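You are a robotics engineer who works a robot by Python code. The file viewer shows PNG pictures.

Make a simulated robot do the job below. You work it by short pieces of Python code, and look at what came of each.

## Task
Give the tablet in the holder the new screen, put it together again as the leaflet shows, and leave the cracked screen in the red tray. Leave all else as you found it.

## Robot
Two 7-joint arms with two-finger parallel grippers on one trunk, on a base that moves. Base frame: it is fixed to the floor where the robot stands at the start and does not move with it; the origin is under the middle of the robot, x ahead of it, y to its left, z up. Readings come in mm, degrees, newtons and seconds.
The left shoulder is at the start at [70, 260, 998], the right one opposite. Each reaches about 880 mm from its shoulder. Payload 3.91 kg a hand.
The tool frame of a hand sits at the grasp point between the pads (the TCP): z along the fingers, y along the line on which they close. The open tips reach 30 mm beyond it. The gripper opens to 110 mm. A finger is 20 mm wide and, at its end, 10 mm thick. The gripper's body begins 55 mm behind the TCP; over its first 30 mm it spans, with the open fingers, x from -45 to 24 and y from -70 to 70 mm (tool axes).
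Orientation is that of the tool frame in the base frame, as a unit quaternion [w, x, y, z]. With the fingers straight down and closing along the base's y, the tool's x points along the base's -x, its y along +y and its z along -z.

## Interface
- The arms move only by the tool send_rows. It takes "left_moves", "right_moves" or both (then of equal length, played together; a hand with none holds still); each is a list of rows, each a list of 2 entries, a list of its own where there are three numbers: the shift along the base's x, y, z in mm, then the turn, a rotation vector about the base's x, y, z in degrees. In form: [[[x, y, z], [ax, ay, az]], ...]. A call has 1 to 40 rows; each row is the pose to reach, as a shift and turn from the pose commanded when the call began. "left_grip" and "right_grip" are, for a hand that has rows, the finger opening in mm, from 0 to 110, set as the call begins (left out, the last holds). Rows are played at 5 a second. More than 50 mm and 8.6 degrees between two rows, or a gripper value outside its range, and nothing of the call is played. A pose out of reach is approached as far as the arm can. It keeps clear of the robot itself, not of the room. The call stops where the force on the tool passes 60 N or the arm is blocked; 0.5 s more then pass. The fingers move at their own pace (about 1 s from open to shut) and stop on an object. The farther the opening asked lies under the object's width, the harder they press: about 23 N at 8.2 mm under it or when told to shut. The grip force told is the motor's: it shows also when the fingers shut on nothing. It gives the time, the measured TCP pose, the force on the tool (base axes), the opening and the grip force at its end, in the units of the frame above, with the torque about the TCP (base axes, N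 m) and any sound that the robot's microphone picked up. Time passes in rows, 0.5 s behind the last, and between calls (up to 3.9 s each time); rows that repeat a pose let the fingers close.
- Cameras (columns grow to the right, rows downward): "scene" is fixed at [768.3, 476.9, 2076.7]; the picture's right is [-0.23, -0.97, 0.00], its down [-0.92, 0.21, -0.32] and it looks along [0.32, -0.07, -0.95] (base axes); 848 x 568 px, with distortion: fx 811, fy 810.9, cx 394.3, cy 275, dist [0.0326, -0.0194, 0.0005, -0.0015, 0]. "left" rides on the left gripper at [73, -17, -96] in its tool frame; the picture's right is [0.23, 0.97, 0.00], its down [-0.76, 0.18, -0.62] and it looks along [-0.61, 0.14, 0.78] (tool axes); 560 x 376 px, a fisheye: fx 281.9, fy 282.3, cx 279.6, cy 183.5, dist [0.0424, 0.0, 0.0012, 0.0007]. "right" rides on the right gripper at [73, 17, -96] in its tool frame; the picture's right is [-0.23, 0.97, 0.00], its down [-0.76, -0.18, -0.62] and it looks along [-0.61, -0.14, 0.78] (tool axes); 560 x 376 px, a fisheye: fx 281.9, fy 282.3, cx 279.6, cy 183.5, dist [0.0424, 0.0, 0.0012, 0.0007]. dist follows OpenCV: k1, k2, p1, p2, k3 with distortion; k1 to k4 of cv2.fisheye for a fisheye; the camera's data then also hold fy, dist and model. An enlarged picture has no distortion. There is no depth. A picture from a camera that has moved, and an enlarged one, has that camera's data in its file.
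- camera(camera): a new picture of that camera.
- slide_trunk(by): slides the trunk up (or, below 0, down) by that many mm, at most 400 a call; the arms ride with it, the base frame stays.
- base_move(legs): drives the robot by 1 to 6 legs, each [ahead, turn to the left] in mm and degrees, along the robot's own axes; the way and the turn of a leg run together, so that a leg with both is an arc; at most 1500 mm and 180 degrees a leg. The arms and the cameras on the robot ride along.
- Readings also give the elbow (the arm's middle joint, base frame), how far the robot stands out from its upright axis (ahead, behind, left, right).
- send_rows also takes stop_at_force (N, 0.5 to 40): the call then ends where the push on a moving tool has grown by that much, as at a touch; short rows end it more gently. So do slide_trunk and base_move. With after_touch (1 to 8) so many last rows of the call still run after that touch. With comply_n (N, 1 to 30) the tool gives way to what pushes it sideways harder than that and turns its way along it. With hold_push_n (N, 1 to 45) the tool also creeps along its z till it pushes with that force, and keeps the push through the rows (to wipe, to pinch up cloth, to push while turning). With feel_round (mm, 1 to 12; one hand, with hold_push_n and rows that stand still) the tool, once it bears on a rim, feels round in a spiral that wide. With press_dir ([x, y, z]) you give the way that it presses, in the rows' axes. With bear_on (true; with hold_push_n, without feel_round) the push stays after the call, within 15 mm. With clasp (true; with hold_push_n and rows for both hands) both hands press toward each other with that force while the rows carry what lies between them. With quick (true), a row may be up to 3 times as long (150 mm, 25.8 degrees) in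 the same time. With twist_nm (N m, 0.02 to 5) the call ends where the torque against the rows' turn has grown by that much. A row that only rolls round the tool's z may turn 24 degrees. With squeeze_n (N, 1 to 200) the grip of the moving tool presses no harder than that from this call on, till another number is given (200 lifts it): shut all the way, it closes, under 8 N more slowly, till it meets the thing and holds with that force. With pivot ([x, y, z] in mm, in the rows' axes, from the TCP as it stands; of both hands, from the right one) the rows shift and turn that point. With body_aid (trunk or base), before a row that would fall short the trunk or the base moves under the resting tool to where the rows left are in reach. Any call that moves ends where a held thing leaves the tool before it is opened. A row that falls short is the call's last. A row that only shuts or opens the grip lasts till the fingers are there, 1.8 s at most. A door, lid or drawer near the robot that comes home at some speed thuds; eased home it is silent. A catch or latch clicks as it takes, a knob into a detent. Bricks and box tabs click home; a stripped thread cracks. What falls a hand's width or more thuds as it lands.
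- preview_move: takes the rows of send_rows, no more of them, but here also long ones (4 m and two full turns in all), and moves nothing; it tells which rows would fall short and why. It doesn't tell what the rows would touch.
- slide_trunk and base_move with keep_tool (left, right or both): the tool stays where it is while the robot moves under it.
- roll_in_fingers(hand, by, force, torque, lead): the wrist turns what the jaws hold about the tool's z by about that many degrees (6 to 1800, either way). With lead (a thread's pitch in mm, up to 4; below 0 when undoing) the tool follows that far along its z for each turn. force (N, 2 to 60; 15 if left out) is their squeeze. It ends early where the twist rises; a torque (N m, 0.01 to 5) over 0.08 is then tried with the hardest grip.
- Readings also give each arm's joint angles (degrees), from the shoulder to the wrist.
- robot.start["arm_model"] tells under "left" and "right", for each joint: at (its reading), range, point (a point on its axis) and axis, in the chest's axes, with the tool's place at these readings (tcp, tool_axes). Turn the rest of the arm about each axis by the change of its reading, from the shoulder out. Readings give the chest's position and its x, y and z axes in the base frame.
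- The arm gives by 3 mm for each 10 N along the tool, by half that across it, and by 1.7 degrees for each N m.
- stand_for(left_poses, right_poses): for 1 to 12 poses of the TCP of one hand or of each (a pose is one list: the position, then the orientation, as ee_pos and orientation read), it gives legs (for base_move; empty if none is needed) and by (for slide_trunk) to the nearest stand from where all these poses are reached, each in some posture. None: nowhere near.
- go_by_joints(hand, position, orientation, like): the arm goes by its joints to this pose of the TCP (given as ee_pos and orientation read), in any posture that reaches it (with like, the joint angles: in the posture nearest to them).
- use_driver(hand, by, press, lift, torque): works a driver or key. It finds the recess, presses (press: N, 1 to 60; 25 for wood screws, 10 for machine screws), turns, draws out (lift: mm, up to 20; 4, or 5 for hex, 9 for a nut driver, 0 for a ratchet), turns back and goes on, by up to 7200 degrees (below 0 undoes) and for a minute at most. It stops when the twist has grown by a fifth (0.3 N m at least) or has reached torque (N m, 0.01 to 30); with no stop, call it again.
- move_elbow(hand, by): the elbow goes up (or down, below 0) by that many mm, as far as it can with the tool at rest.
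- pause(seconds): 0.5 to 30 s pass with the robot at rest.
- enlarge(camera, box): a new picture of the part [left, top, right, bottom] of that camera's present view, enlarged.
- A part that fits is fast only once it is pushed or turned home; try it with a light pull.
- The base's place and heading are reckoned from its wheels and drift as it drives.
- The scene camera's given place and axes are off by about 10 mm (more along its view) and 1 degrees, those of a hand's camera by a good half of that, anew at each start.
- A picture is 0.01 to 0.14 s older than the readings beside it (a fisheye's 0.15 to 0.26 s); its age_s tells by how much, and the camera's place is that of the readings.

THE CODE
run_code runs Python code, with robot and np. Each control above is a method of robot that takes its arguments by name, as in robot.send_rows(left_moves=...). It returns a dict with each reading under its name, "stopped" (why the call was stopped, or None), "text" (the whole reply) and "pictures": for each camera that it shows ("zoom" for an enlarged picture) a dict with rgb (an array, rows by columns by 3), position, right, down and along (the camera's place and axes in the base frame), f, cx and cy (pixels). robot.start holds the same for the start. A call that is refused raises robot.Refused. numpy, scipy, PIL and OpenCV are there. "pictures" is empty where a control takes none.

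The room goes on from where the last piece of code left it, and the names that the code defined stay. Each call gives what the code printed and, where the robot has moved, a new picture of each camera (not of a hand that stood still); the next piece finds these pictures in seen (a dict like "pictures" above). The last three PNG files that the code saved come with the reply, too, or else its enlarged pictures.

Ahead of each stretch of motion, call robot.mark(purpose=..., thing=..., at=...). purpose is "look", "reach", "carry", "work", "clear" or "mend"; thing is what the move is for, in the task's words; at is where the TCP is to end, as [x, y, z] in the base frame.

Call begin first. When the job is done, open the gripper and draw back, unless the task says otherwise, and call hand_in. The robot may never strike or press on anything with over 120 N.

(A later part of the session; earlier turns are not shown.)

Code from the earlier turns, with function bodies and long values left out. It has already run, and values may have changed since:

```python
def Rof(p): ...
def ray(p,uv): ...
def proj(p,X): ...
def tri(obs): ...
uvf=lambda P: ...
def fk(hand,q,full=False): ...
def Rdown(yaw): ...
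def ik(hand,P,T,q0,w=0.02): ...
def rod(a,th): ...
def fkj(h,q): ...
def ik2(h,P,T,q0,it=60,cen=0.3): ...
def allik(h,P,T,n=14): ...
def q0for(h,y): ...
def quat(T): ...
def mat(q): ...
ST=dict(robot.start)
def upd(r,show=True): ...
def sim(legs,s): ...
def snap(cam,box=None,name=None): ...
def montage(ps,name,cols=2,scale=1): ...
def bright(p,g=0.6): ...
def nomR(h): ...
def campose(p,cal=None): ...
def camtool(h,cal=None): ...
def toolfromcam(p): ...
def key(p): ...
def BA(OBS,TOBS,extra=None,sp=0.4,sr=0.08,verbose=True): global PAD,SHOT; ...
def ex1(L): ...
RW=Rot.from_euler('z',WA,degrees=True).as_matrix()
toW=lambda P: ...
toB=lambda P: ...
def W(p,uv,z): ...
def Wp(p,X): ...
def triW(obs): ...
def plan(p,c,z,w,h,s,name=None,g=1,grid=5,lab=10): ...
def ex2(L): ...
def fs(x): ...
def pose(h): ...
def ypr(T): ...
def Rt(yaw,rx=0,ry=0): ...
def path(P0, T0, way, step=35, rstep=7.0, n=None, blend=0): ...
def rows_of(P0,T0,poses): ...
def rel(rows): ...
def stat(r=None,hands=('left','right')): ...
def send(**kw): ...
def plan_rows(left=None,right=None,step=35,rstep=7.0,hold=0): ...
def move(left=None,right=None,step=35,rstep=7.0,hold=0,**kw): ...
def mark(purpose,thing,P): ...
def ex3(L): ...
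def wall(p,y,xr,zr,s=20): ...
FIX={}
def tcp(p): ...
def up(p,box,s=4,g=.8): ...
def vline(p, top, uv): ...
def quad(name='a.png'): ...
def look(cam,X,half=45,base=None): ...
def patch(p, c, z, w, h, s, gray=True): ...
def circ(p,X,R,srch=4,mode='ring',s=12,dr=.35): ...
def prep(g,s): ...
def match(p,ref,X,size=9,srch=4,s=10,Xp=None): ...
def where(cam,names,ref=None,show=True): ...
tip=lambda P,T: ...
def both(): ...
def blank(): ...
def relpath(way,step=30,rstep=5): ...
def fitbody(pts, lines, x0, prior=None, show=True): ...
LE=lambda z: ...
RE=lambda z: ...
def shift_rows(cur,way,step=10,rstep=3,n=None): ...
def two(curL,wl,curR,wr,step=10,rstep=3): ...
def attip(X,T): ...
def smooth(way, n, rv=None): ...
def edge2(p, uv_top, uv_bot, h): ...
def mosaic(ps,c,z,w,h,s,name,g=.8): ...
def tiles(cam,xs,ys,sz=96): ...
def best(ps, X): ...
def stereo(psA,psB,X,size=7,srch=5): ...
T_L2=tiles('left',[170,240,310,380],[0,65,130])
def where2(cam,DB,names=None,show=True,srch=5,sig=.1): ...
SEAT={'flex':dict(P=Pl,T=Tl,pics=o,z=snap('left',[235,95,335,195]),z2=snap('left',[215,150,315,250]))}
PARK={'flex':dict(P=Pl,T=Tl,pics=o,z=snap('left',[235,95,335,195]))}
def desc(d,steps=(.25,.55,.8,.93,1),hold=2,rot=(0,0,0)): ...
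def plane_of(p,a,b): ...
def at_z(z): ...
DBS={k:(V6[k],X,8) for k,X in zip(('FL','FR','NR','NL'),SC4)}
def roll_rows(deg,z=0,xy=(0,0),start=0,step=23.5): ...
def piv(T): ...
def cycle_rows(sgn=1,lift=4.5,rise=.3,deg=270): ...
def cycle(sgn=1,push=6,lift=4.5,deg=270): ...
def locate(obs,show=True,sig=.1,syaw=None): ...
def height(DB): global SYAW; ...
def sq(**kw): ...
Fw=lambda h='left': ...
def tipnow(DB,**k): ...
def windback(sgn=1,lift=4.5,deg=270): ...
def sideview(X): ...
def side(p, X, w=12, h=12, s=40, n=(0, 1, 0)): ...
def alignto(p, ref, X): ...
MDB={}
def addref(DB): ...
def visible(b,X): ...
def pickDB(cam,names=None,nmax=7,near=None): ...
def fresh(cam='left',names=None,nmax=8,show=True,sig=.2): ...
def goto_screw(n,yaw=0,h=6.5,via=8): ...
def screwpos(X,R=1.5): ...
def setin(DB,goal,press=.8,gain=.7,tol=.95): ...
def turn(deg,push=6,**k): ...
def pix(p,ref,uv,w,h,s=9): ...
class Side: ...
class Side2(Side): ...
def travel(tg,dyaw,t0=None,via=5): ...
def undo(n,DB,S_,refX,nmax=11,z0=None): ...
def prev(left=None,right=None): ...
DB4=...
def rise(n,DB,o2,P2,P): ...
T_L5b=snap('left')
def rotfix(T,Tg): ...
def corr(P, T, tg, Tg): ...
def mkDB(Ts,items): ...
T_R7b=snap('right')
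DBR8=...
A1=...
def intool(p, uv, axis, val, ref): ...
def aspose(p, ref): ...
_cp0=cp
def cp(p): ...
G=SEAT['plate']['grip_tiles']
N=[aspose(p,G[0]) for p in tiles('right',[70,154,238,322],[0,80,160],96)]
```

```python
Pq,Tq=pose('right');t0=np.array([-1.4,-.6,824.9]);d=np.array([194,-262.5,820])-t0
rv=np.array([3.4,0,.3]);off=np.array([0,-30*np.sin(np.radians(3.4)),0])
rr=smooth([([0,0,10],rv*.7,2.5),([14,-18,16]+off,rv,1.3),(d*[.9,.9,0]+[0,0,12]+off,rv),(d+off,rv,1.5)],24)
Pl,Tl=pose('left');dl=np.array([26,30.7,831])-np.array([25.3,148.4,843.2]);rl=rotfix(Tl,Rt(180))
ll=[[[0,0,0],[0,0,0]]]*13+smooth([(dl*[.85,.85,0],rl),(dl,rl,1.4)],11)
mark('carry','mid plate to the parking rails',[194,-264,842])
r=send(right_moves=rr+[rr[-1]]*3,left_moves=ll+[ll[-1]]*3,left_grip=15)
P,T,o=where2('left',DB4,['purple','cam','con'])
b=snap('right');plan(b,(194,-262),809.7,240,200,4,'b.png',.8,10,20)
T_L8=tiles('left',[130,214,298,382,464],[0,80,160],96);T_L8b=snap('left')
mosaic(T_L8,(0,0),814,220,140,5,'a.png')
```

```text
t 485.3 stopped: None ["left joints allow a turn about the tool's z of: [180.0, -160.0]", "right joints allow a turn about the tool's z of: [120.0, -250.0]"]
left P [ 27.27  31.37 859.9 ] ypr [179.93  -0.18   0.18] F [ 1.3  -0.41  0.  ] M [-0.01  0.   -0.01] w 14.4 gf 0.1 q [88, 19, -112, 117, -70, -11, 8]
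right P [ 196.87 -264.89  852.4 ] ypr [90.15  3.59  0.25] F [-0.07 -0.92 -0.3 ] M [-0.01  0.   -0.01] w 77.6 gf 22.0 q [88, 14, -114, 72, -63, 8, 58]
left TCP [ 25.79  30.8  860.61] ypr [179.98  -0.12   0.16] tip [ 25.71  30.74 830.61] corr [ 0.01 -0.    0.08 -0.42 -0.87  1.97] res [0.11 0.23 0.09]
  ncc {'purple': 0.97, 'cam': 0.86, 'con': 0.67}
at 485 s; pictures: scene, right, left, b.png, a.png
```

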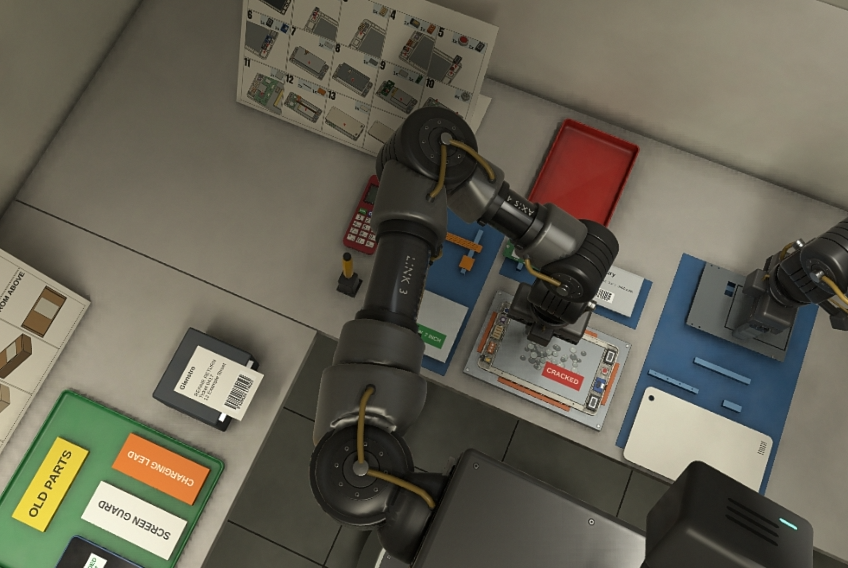

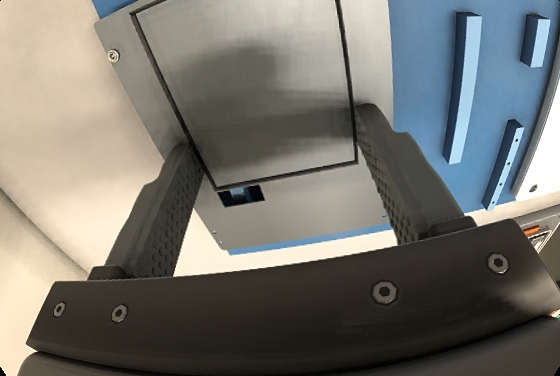

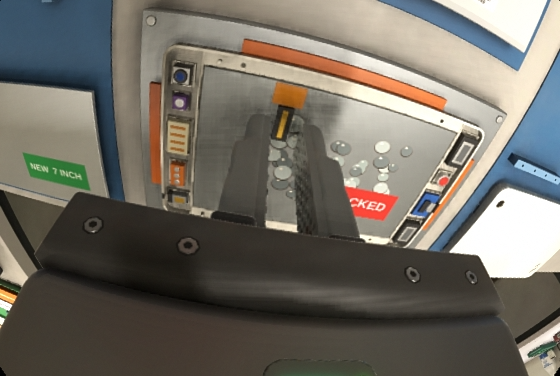

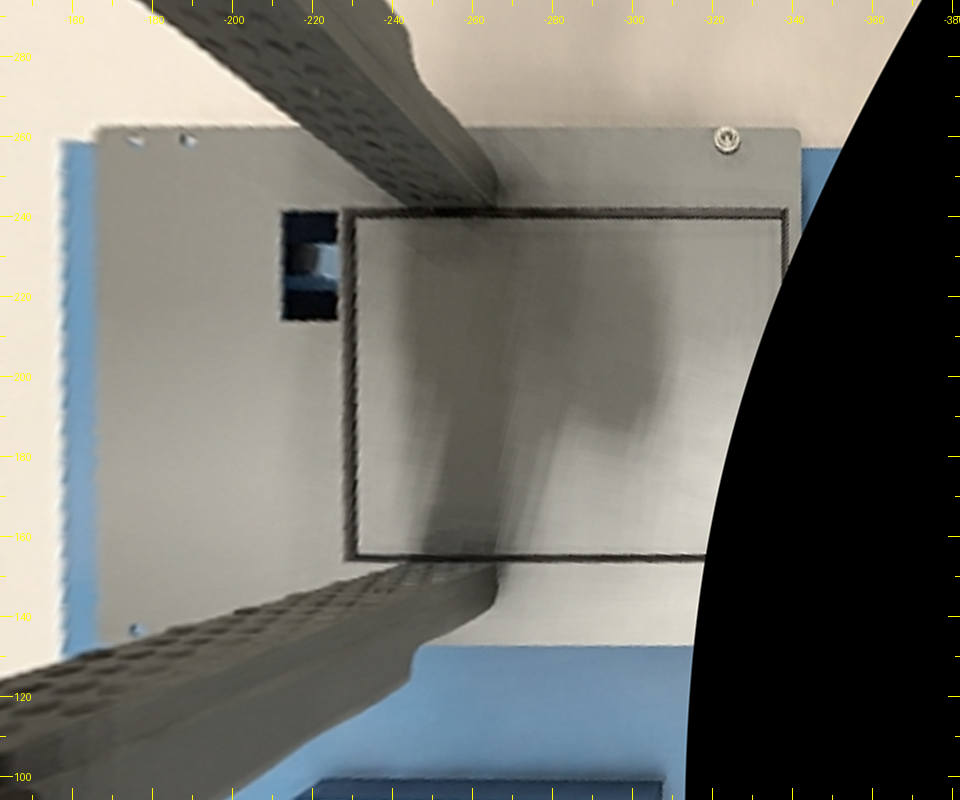

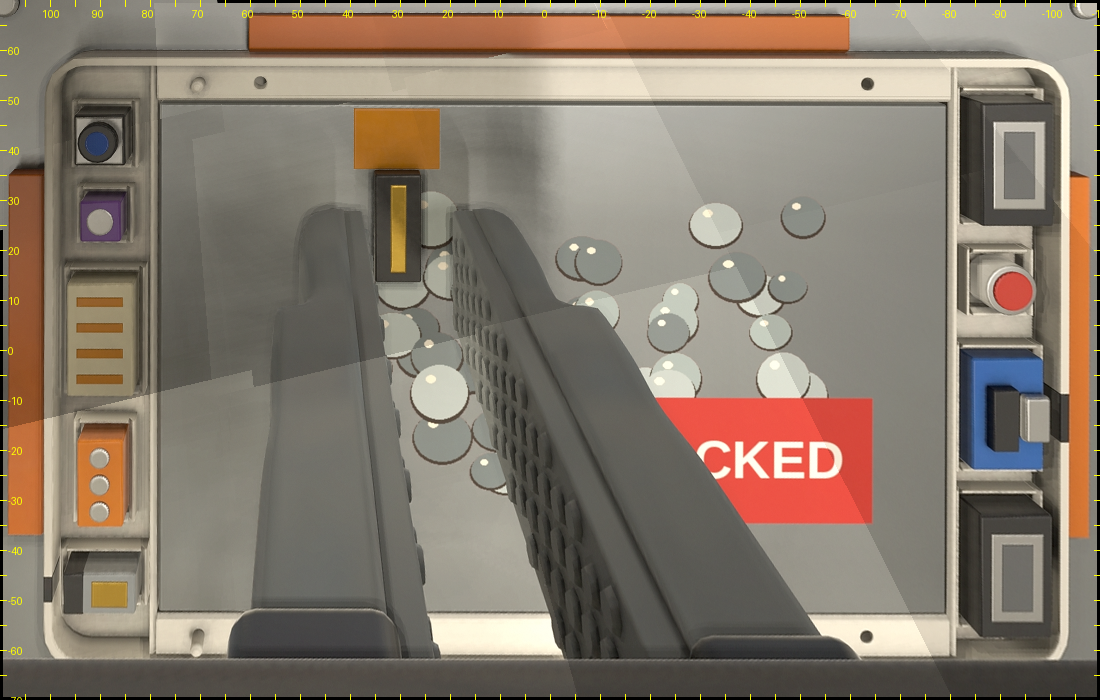

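```python
r=send(right_moves=rel([[[-2*min(1,z/5),0,-z]] for z in (2.5,5,7,8,8.8,9.5,10.2,10.9,11.6)]),stop_at_force=2.5)
if r['stopped']:
    mark('clear','mid plate',pose('right')[0])
    r=send(right_moves=rel([[[0,0,0]],[[0,0,.3]],[[0,0,.3]]]),right_grip=84)
T_R9=tiles('right',[70,154,238,322],[0,80,160],96);T_R9b=snap('right')
mosaic(T_R9,(194,-262),810.7,180,130,5,'a.png')
```

```text
t 487.6 stopped: stopped in row 9 (right hand): the force on the tool changed by as much as was asked; the commanded pose now lies on the row's line, as far along as the tool got ["right joints allow a turn about the tool's z of: [120.0, -250.0]", "stopped in row 9 (right hand): the force on the tool changed by as much as was asked; the commanded pose now lies on the row's line, as far along as the tool got"]
right P [ 193.71 -263.99  842.7 ] ypr [90.15  3.64  0.09] F [-0.72  0.47  0.5 ] M [ 0.06 -0.06 -0.01] w 77.6 gf 22.8 q [87, 14, -114, 72, -63, 7, 58]
t 488.8 stopped: None ["right joints allow a turn about the tool's z of: [120.0, -250.0]"]
right P [ 193.41 -266.45  842.3 ] ypr [90.04  3.54  0.14] F [0.58 0.06 0.1 ] M [-0.02 -0.03 -0.01] w 84.0 gf 0.0 q [87, 14, -114, 72, -63, 7, 58]
at 489 s; pictures: scene, right, a.png
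```

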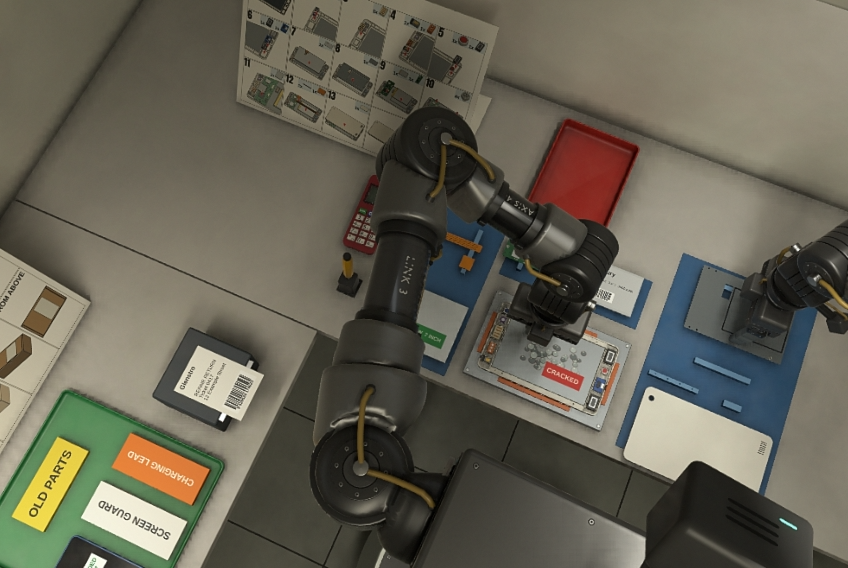

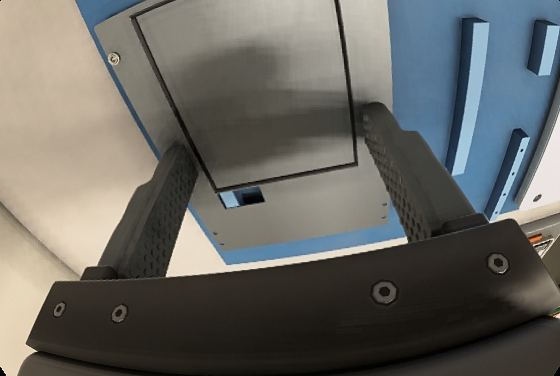

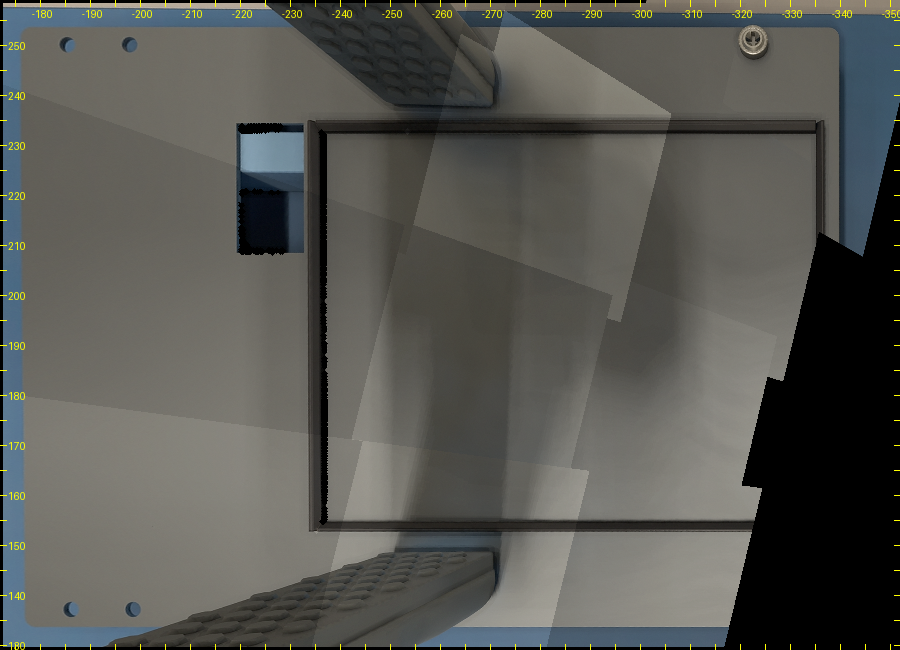

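```python
PARK['plate']=dict(tiles=T_R9,base=T_R9b)
pt=snap('scene',[505,105,660,260])
ims=[plan(pt,(317,58),z,180,250,3,None,.8,10,20) for z in (825,)]+[plan(T_L5b,(317,58),825,180,250,3,None,.8,10,20),plan(T_R7b,(317,58),825,180,250,3,None,.8,10,20)]
montage(ims,'a.png',3)
prev(left=[attip((26,30.7,850),Rt(180)),attip((150,60,850),Rt(225)),attip((286,84,850),Rt(270)),attip((286,84,804),Rt(270))])
print(ST['chest position'],ST['trunk travel left (down, up)'])
```

```text
every row is in reach

[633.9, 349.2, 1233.6] [-744.0, 196.0]
at 489 s; pictures: scene, a.png
```

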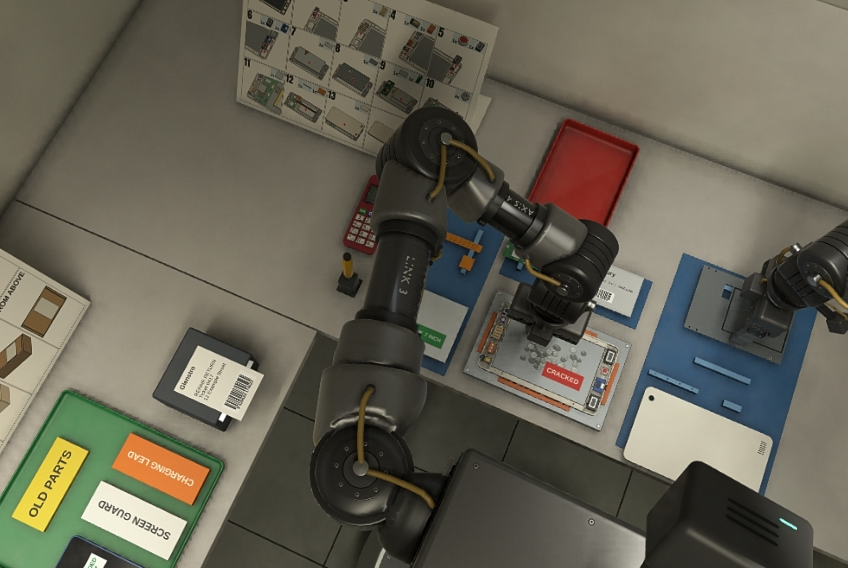

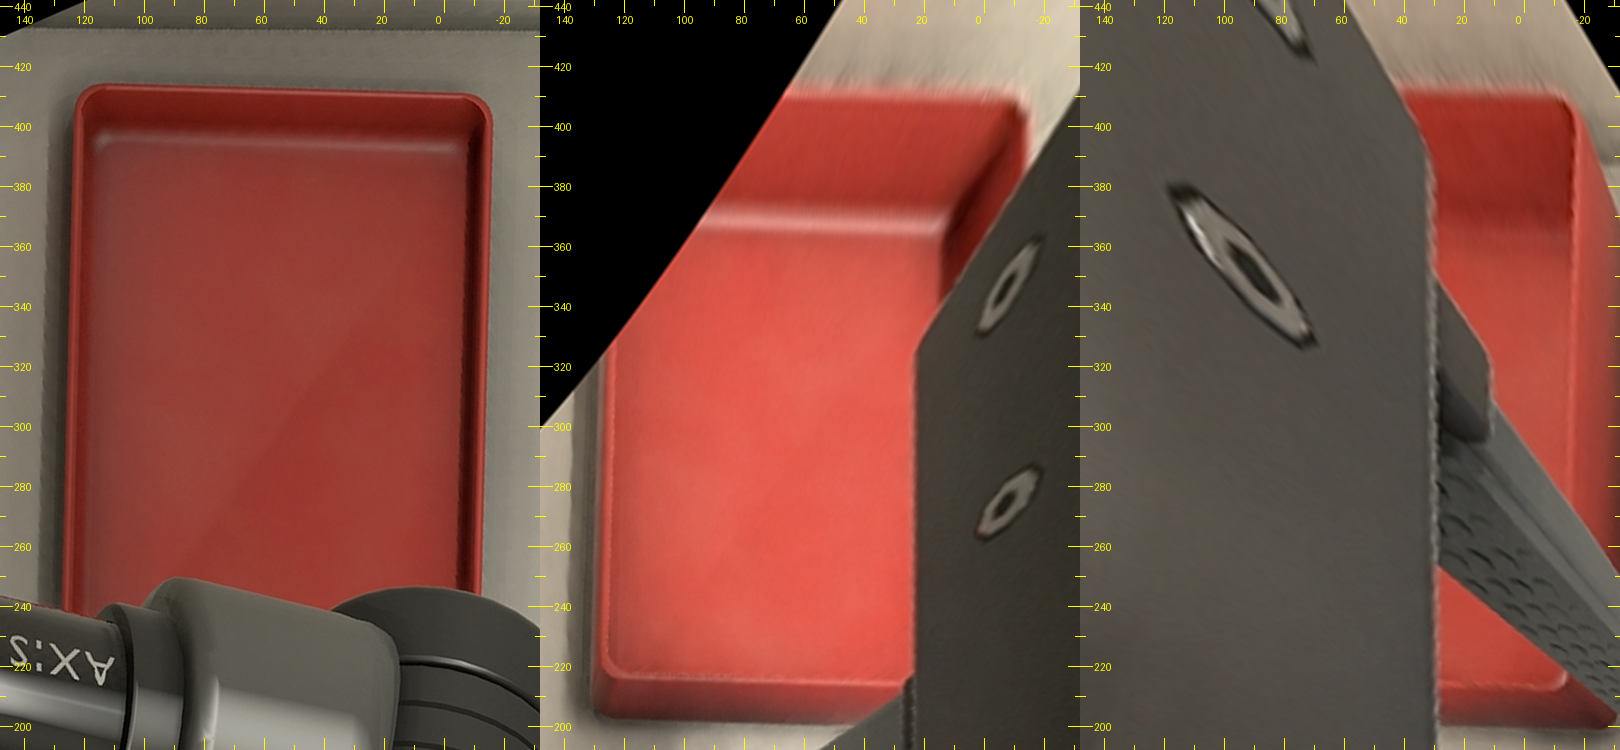

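```python
DB8=dict(DB4);[DB8.pop(k) for k in ('s3','white','scr','text1','con')]
for n in ['bFL','bFR','spkF','dots','yellow']:
    X,sz,refs=MDB[n];o_=cp(T_L8b)['position'];u=lambda a:a/np.linalg.norm(a)
    DB8[n]=(max(refs,key=lambda p:u(cp(p)['position']-X)@u(o_-X)),X,sz)
DB8['dots']=(best(T_L2,MDB['dots'][0]),MDB['dots'][0],(8,16))
FIX.pop(key(T_L8b),None)
P,T,o=where2('left',DB8,sig=.15)
ims=[]
for X,z in (([50,78],814),([50,-78],814),([-50,78],814),([-51,-76],814)):
    X=np.array(X+[z],float);ims.append(plan(look('left',X,25),X[:2],z,24,24,18,None,.8,1,5))
ims.append(plan(look('left',np.array([26,30.7,817]),25),(26,30.7),817,24,24,18,None,.8,1,5))
ims.append(plan(look('left',np.array([50,60,814]),25),(52,62),814,24,24,18,None,.8,1,5))
montage(ims,'a.png',3)
```

```text
left TCP [ 25.99  30.73 860.31] ypr [-179.9    -0.09    0.16] tip [ 25.91  30.68 830.31] corr [ 0.03  0.    0.18 -0.29 -0.98  1.58] res [0.25 0.52 0.71 0.16 0.46 0.15]
  ncc {'purple': 0.96, 'cam': 0.87, 'bFL': 0.71, 'bFR': 0.96, 'spkF': 0.99, 'dots': 0.61, 'yellow': 0.46}
at 489 s; pictures: a.png
```

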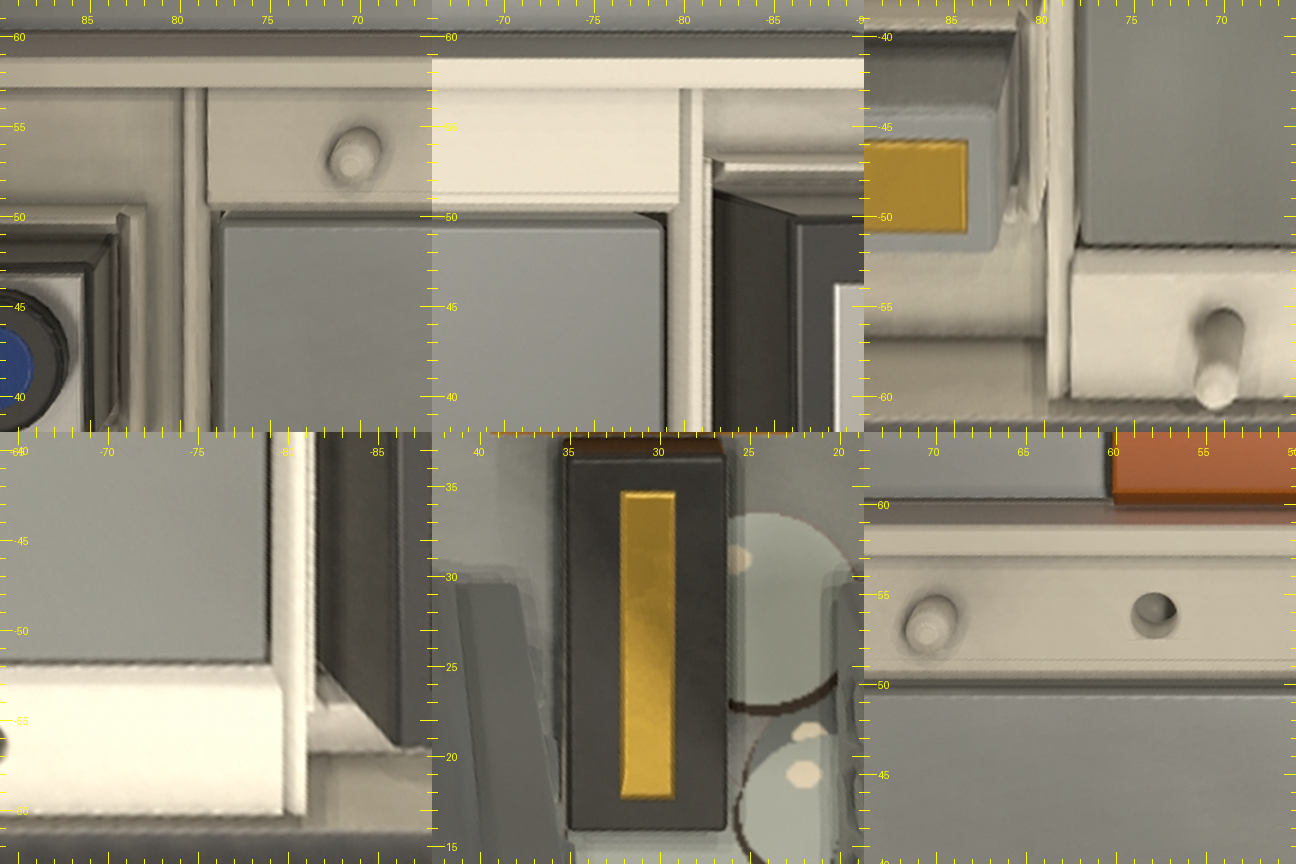

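```python
DBF=mkDB(T_L8,[('purple',[27.1,88.8,816.9],7),('cam',[44.1,88.6,818.6],8),('dots',[-24,88.6,817.2],(8,16)),('hFL',[53.9,57.7,814],5),('hFR',[53.9,-63.3,814],5),('spkF',[40,-89.5,817.4],(10,16)),('red',[14,-90,819],9),('usb',[-10.4,-91,817],(12,12)),('bFL',[70.09,109.54,810.42],9),('bFR',[69.44,-110.42,810.4],9)])
SEAT['screen']=dict(tiles=T_L8,base=T_L8b,air=(P,T))
d,rv=corr(P,T,[25.8,30.65,815.2],Rt(180));print(d,rv)
mark('reach','cracked screen (by its connector)',[25.8,30.65,845.2])
r=send(left_moves=rel([[[d[0]*min(1,z/6),d[1]*min(1,z/6),-z],rv*min(1,z/6)] for z in (4,8,11,13,14,14.8,15.4,16,16.6)]),stop_at_force=2.5)
P,T,o=where2('left',DBF)
if r['stopped'] and abs(P[1]-30.65)<1.5 and tip(P,T)[2]<816:
    e=30.65-P[1]
    r=send(left_moves=rel([[[0,e*.7,0]]]*4),left_grip=0,squeeze_n=200)
    P,T,o=where2('left',DBF)
montage([look('left',np.array([26,30.7,817]),40)],'a.png',1)
```

```text
[ -0.19  -0.08 -15.11] [ 0.09 -0.16 -0.1 ]
t 490.9 stopped: stopped in row 8 (left hand): the force on the tool changed by as much as was asked; the commanded pose now lies on the row's line, as far along as the tool got ["left joints allow a turn about the tool's z of: [180.0, -160.0]", "stopped in row 8 (left hand): the force on the tool changed by as much as was asked; the commanded pose now lies on the row's line, as far along as the tool got"]
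left P [ 24.44  30.15 846.3 ] ypr [179.93  -0.14   0.07] F [-0.28  0.04 -0.3 ] M [ 0.02  0.   -0.02] w 14.4 gf 0.0 q [87, 19, -113, 115, -69, -13, 6]
left TCP [ 24.94  31.63 844.31] ypr [179.93  -0.14   0.25] tip [ 24.8   31.56 814.31] corr [-0.01 -0.02 -0.03 -0.37  1.12 -0.95] res [0.04 0.05 0.04 0.03 0.06 0.07 0.22 0.08 0.03 0.03]
  ncc {'purple': 0.95, 'cam': 0.95, 'dots': 0.9, 'hFL': 0.99, 'hFR': 0.99, 'spkF': 0.98, 'red': 0.78, 'usb': 0.93, 'bFL': 0.98, 'bFR': 0.94}
t 492.1 stopped: None ["left joints allow a turn about the tool's z of: [180.0, -160.0]"]
left P [ 25.83  30.8  846.5 ] ypr [179.82  -0.14   0.07] F [-0.83  1.13  0.4 ] M [ 0.02  0.   -0.07] w 8.2 gf 22.9 q [87, 19, -113, 115, -69, -13, 6]
left TCP [ 25.33  32.   844.72] ypr [179.84  -0.11   0.26] tip [ 25.19  31.95 814.72] corr [ 0.   -0.01 -0.03 -0.34  1.03 -0.84] res [0.04 0.05 0.02 0.05 0.02 0.08 0.2  0.06 0.04 0.02]
  ncc {'purple': 0.96, 'cam': 0.95, 'dots': 0.91, 'hFL': 0.97, 'hFR': 0.99, 'spkF': 0.98, 'red': 0.79, 'usb': 0.94, 'bFL': 0.98, 'bFR': 0.96}
at 492 s; pictures: scene, left, a.png
```

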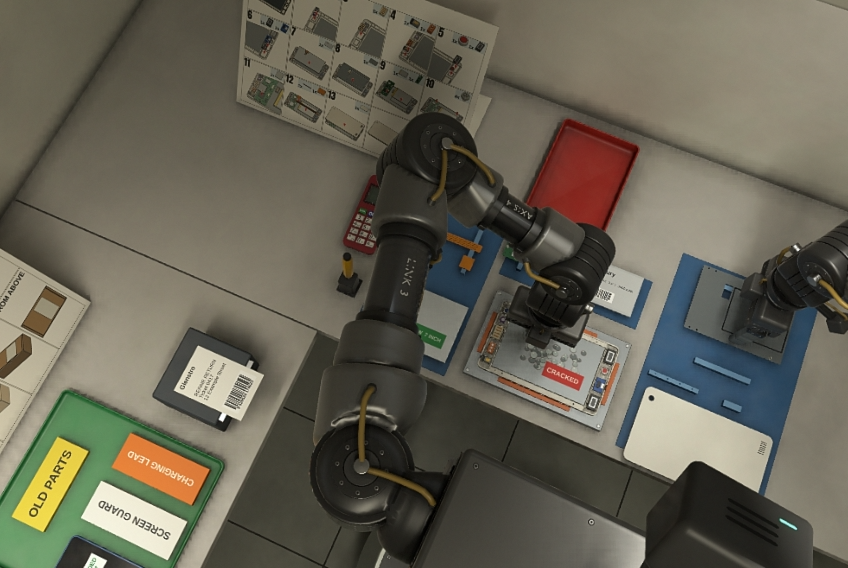

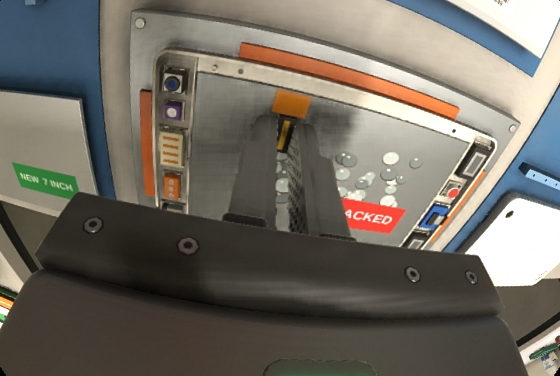

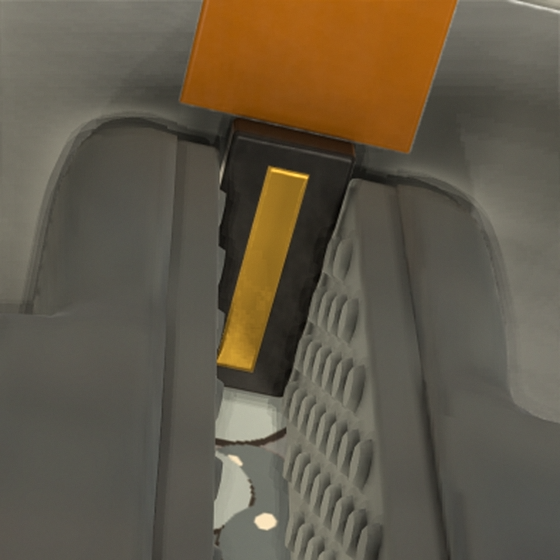

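```python
GS=tiles('left',[130,214,298,382,464],[0,80,160],96)
SEAT['screen'].update(P=P,T=T,pics=o,grip_tiles=GS)
mosaic(GS,(30,30),817,40,50,14,'b.png')
mark('carry','cracked screen',[25.2,32,860])
r=send(left_moves=rel([[[-.1,.15,z]] for z in (.4,1,1.8,2.8,4,4,4)]),stop_at_force=5)
print(np.array(ST['left_mean force'])@RW)
P,T,o=where2('left',DBF)
montage([look('left',np.array(X,float),25) for X in ([50,78,814],[50,-78,814],[-40,78,814],[-40,-78,814])],'a.png',2,.9)
```

```text
t 493.7 stopped: None ["left joints allow a turn about the tool's z of: [180.0, -160.0]"]
left P [ 25.89  30.72 850.5 ] ypr [179.93  -0.14   0.07] F [-0.7   0.61 -1.2 ] M [0.07 0.02 0.01] w 8.2 gf 23.0 q [87, 19, -113, 116, -69, -13, 7]
[-0.17  0.32 -0.91]
left TCP [ 25.62  32.27 848.42] ypr [179.92  -0.09   0.18] tip [ 25.53  32.22 818.42] corr [-0.03 -0.01  0.02 -0.58  0.71 -1.04] res [0.02 0.01 0.04 0.03 0.09 0.09 0.18 0.03 0.03 0.04]
  ncc {'purple': 0.96, 'cam': 0.98, 'dots': 0.93, 'hFL': 0.94, 'hFR': 0.98, 'spkF': 0.98, 'red': 0.83, 'usb': 0.95, 'bFL': 0.98, 'bFR': 0.97}
at 494 s; pictures: scene, left, b.png, a.png
```

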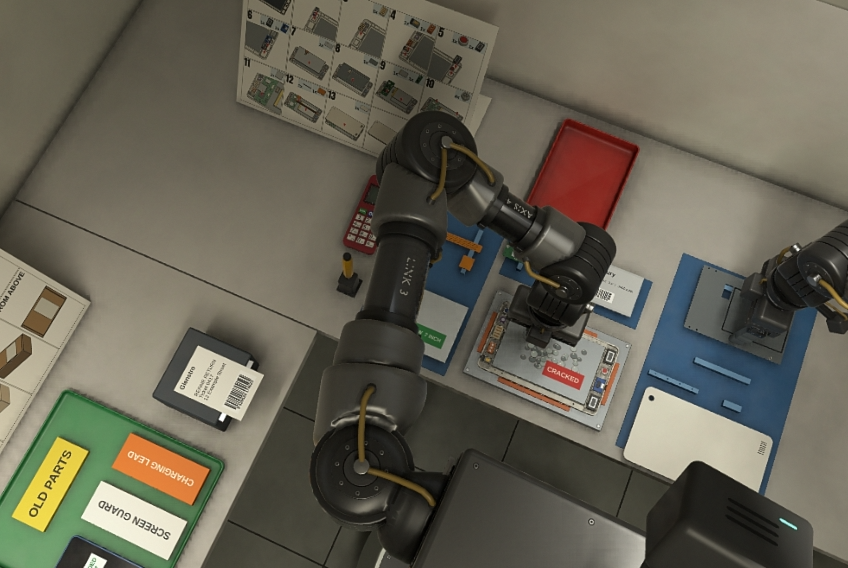

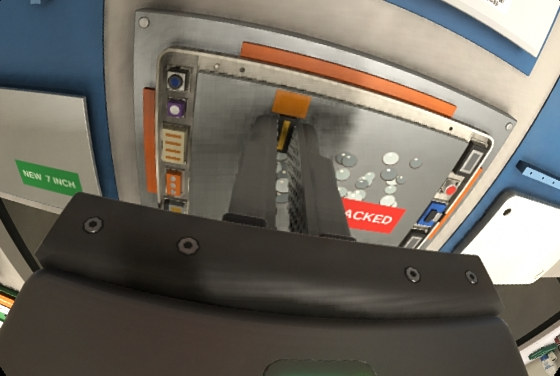

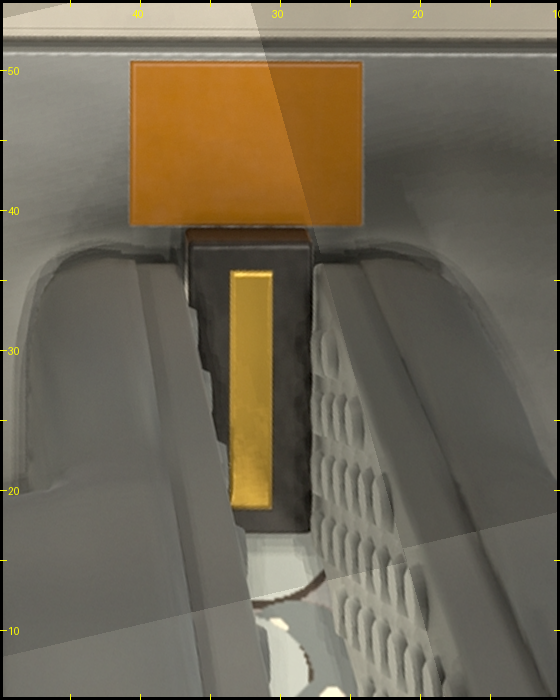

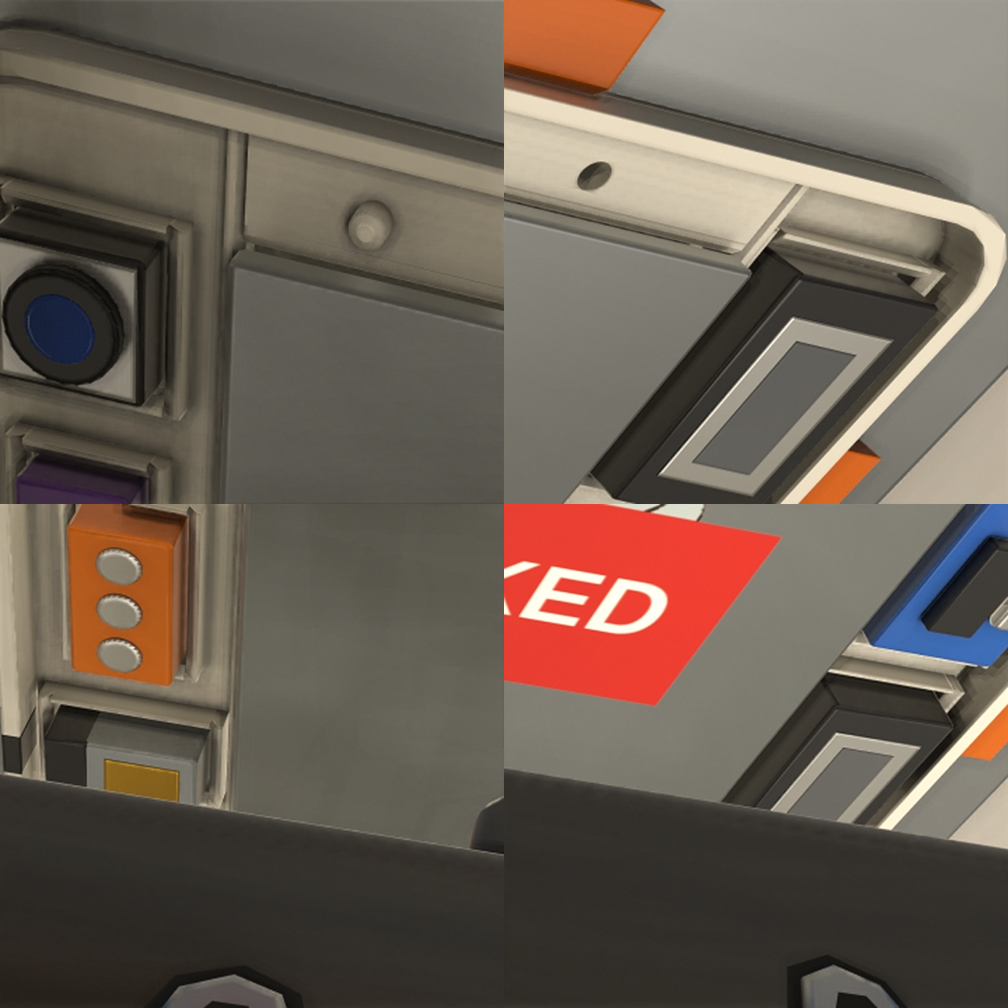

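```python
print(key(T_L8b) in FIX)
def relocate(Ts,DB,names=None,sig=.15,show=True,srch=5):
    names=names or list(DB);ps={n:(Ts[n] if isinstance(Ts,dict) else best(Ts,DB[n][1])) for n in names if not isinstance(Ts,dict) or n in Ts}
    ps={n:p for n,p in ps.items() if (np.abs(Wp(p,DB[n][1])[0]-280)<270).all()}
    for it in range(2):
        ms={n:match(ps[n],DB[n][0],DB[n][1],DB[n][2],srch if it==0 else 1.5) for n in ps}
        P,T=locate([(ps[n],ms[n][0],DB[n][1]) for n in ps if ms[n][1]>.55],show=show and it==1,sig=sig)
    if show:print('  ncc',{n:round(ms[n][1],2) for n in ps})
    return P,T
DB8['bFL']=(MDB['bFL'][2][1],MDB['bFL'][0],9)
relocate(T_L8,DB8,['purple','cam','bFL','bFR','spkF','dots'])
Pg,Tg=relocate(SEAT['screen']['pics'],DBF);SEAT['screen'].update(P=Pg,T=Tg)
P,T,o=where2('left',DBF)
montage([plan(best(T_L8,np.array([26,30.7,817.])),(26,30.7),817,30,30,14,None,.8,1,5),plan(best(GS,np.array([26,30.7,817.])),(26,30.7),817,30,30,14,None,.8,1,5)],'a.png')
```

```text
False
left TCP [ 25.99  30.64 860.14] ypr [-179.92   -0.09    0.17] tip [ 25.9   30.59 830.14] corr [ 0.04  0.01  0.18 -0.25 -0.95  1.49] res [0.25 0.51 0.73 0.14 0.43 0.13]
  ncc {'purple': 0.96, 'cam': 0.88, 'bFL': 0.72, 'bFR': 0.97, 'spkF': 0.97, 'dots': 0.63}
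left TCP [ 25.14  30.91 846.08] ypr [180.    -0.08   0.27] tip [ 25.    30.87 816.08] corr [ 0.04  0.    0.12 -0.56  0.07  0.51] res [0.04 0.04 0.03 0.05 0.05 0.08 0.2  0.08 0.06 0.05]
  ncc {'purple': 0.98, 'cam': 0.95, 'dots': 0.97, 'hFL': 0.98, 'hFR': 0.99, 'spkF': 0.99, 'red': 0.78, 'usb': 0.93, 'bFL': 0.98, 'bFR': 0.97}
left TCP [ 25.43  31.16 849.81] ypr [-179.92   -0.04    0.17] tip [ 25.34  31.13 819.81] corr [ 0.02 -0.01  0.17 -0.85 -0.3   0.37] res [0.03 0.03 0.04 0.07 0.06 0.02 0.17 0.07 0.05 0.03]
  ncc {'purple': 0.98, 'cam': 0.97, 'dots': 0.96, 'hFL': 0.96, 'hFR': 0.99, 'spkF': 0.99, 'red': 0.82, 'usb': 0.95, 'bFL': 0.98, 'bFR': 0.98}
at 494 s; pictures: a.png
```

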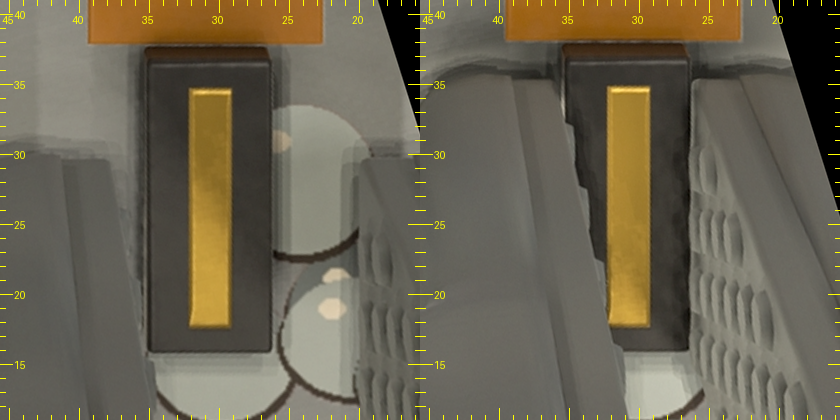

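```python
t0=tip(P,T);d=np.array([281,81,846])-t0
mark('carry','cracked screen to the red tray',[281,81,834])
rows=smooth([([0,0,10],[0,0,0],2.6),([10,2,22],[0,0,2],1.6),([d[0]*.9,d[1]*.9,d[2]+2],[0,0,86]),(d-[0,0,4],[0,0,89],1.3),(d-[0,0,31],[0,0,89],1.8)],29)
r=send(left_moves=rows+[rows[-1]]*2)
b=snap('left');plan(b,(313,55),813,180,250,3.5,'a.png',.8,10,20)
```

```text
t 500.1 stopped: None ["left joints allow a turn about the tool's z of: [230.0, -170.0]"]
left P [281.87  79.18 844.7 ] ypr [-91.24   0.31  -0.16] F [-0.67  0.75 -0.2 ] M [ 0.04 -0.01 -0.02] w 8.2 gf 23.4 q [83, 4, -115, 35, -69, 16, 36]
at 500 s; pictures: scene, left, a.png
```

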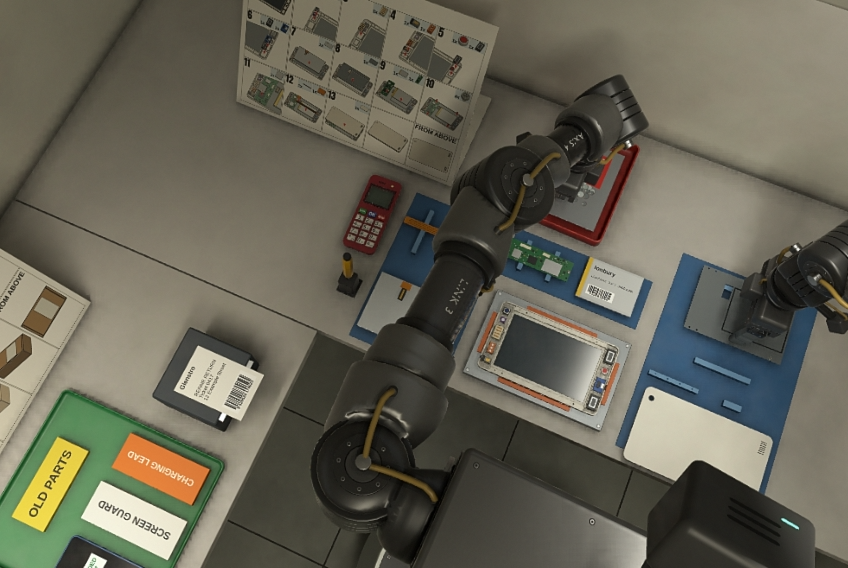

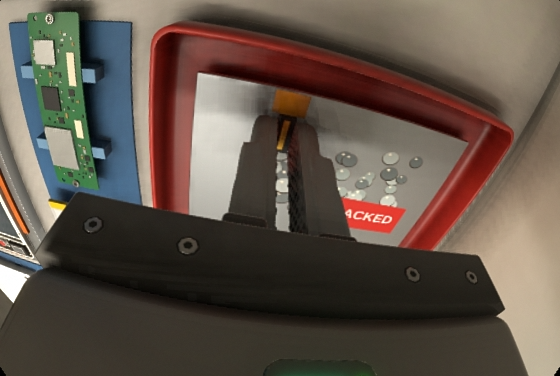

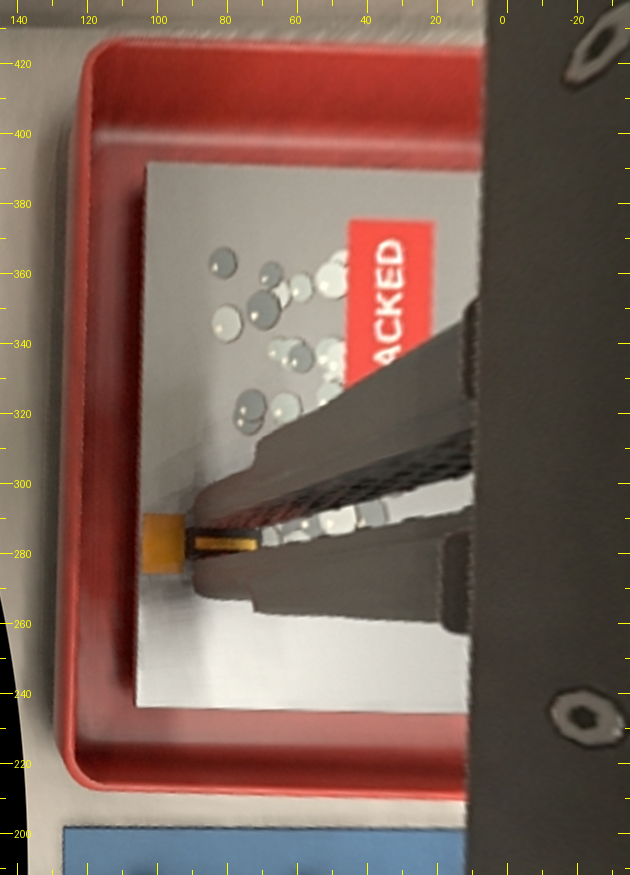

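```python
r=send(left_moves=rel([[[0,0,-z]] for z in (3,5.5,7.5,8.7,9.7,10.6,11.4,12.2,13,13.8)]),stop_at_force=2.5)
if r['stopped']:
    mark('clear','cracked screen',pose('left')[0])
    r=send(left_moves=rel([[[0,0,0]],[[0,0,.3]]]),left_grip=15)
pt=snap('scene',[455,280,645,440]);plan(pt,(0,0),814,240,160,4.5,'a.png',.8,10,20)
prev(left=[attip((281,81,850),Rt(-91)),attip((150,170,850),Rt(225)),attip((2.7,256.2,826),Rt(180))])
```

```text
t 502.1 stopped: stopped in row 7 (left hand): the force on the tool changed by as much as was asked; the commanded pose now lies on the row's line, as far along as the tool got ["left joints allow a turn about the tool's z of: [230.0, -160.0]", "stopped in row 7 (left hand): the force on the tool changed by as much as was asked; the commanded pose now lies on the row's line, as far along as the tool got"]
left P [282.63  79.49 836.9 ] ypr [-91.39  -0.    -0.26] F [-0.5  0.5  0.1] M [-0.03  0.03 -0.02] w 8.2 gf 23.2 q [83, 4, -118, 35, -67, 19, 37]
t 502.9 stopped: None ["left joints allow a turn about the tool's z of: [230.0, -160.0]"]
left P [283.12  80.35 837.4 ] ypr [-91.39  -0.05  -0.1 ] F [ 0.87  1.01 -0.7 ] M [-0.03  0.02  0.01] w 15.2 gf 0.1 q [83, 4, -118, 35, -67, 18, 37]
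every row is in reach
at 503 s; pictures: scene, left, a.png
```

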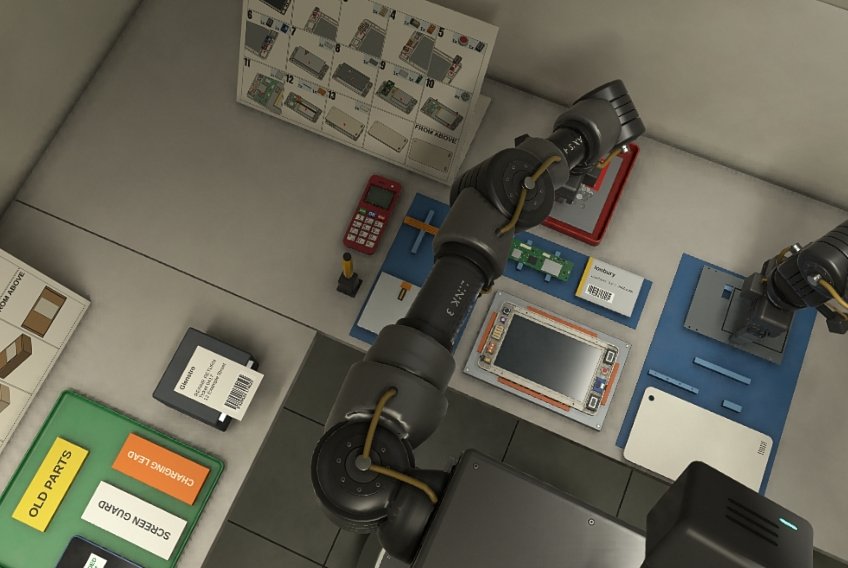

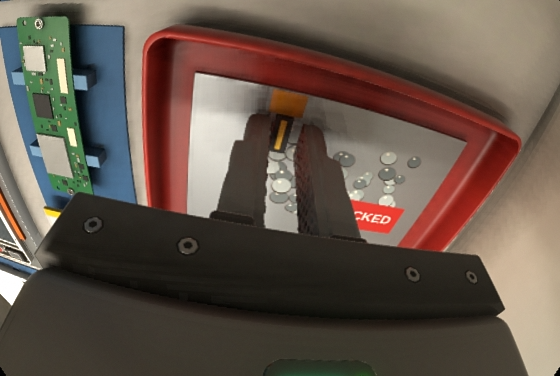

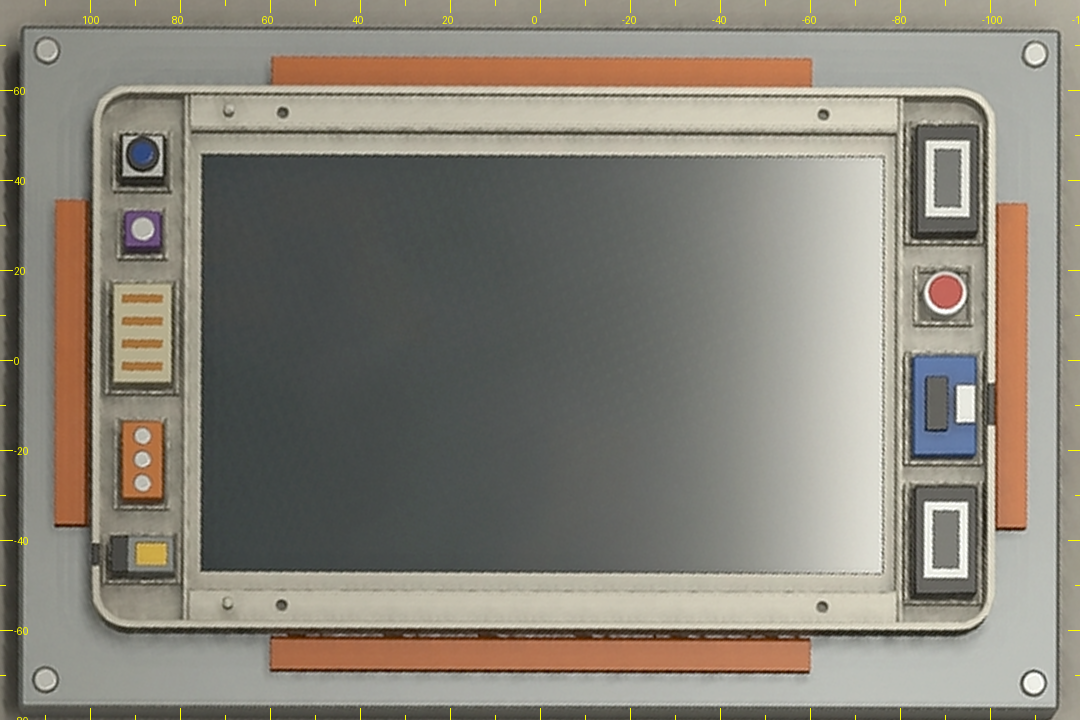

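```python
Pl,Tl=pose('left')
mark('reach','new screen (by its connector)',[2,256.2,856])
r=move(left=[(Pl+[0,0,20],Tl,12),(Pl+[-8,4,40],Rt(265),22),attip((150,160,852),Rt(222)),attip((35,228,846),Rt(180)),attip((2,256,828),Rt(180))+(12,)],hold=3,step=32,rstep=8.3)
P,T,o=where2('left',DBS,['FL','FR','con','label','NL','NR'])
T_L9=tiles('left',[130,214,298,382,464],[0,80,160],96);T_L9b=snap('left')
mosaic(T_L9,(-24,240),811.9,230,130,5,'a.png')
```

```text
t 507.1 stopped: None ["left joints allow a turn about the tool's z of: [150.0, -190.0]"]
left P [ -0.45 255.18 856.  ] ypr [-179.49    0.04   -0.11] F [0.  0.  0.1] M [ 0.   -0.04  0.  ] w 15.2 gf 0.0 q [95, 56, -125, 125, -62, -14, -23]
left TCP [  0.01 256.14 854.42] ypr [-179.48   -0.09   -0.05] tip [  0.03 256.09 824.42] corr [ 0.02 -0.04  0.05 -0.38 -0.73  0.35] res [0.11 0.14 0.11 0.16 0.05 0.05]
  ncc {'FL': 0.75, 'FR': 0.89, 'con': 0.79, 'label': 0.54, 'NL': 0.69, 'NR': 0.78}
at 507 s; pictures: scene, left, a.png
```

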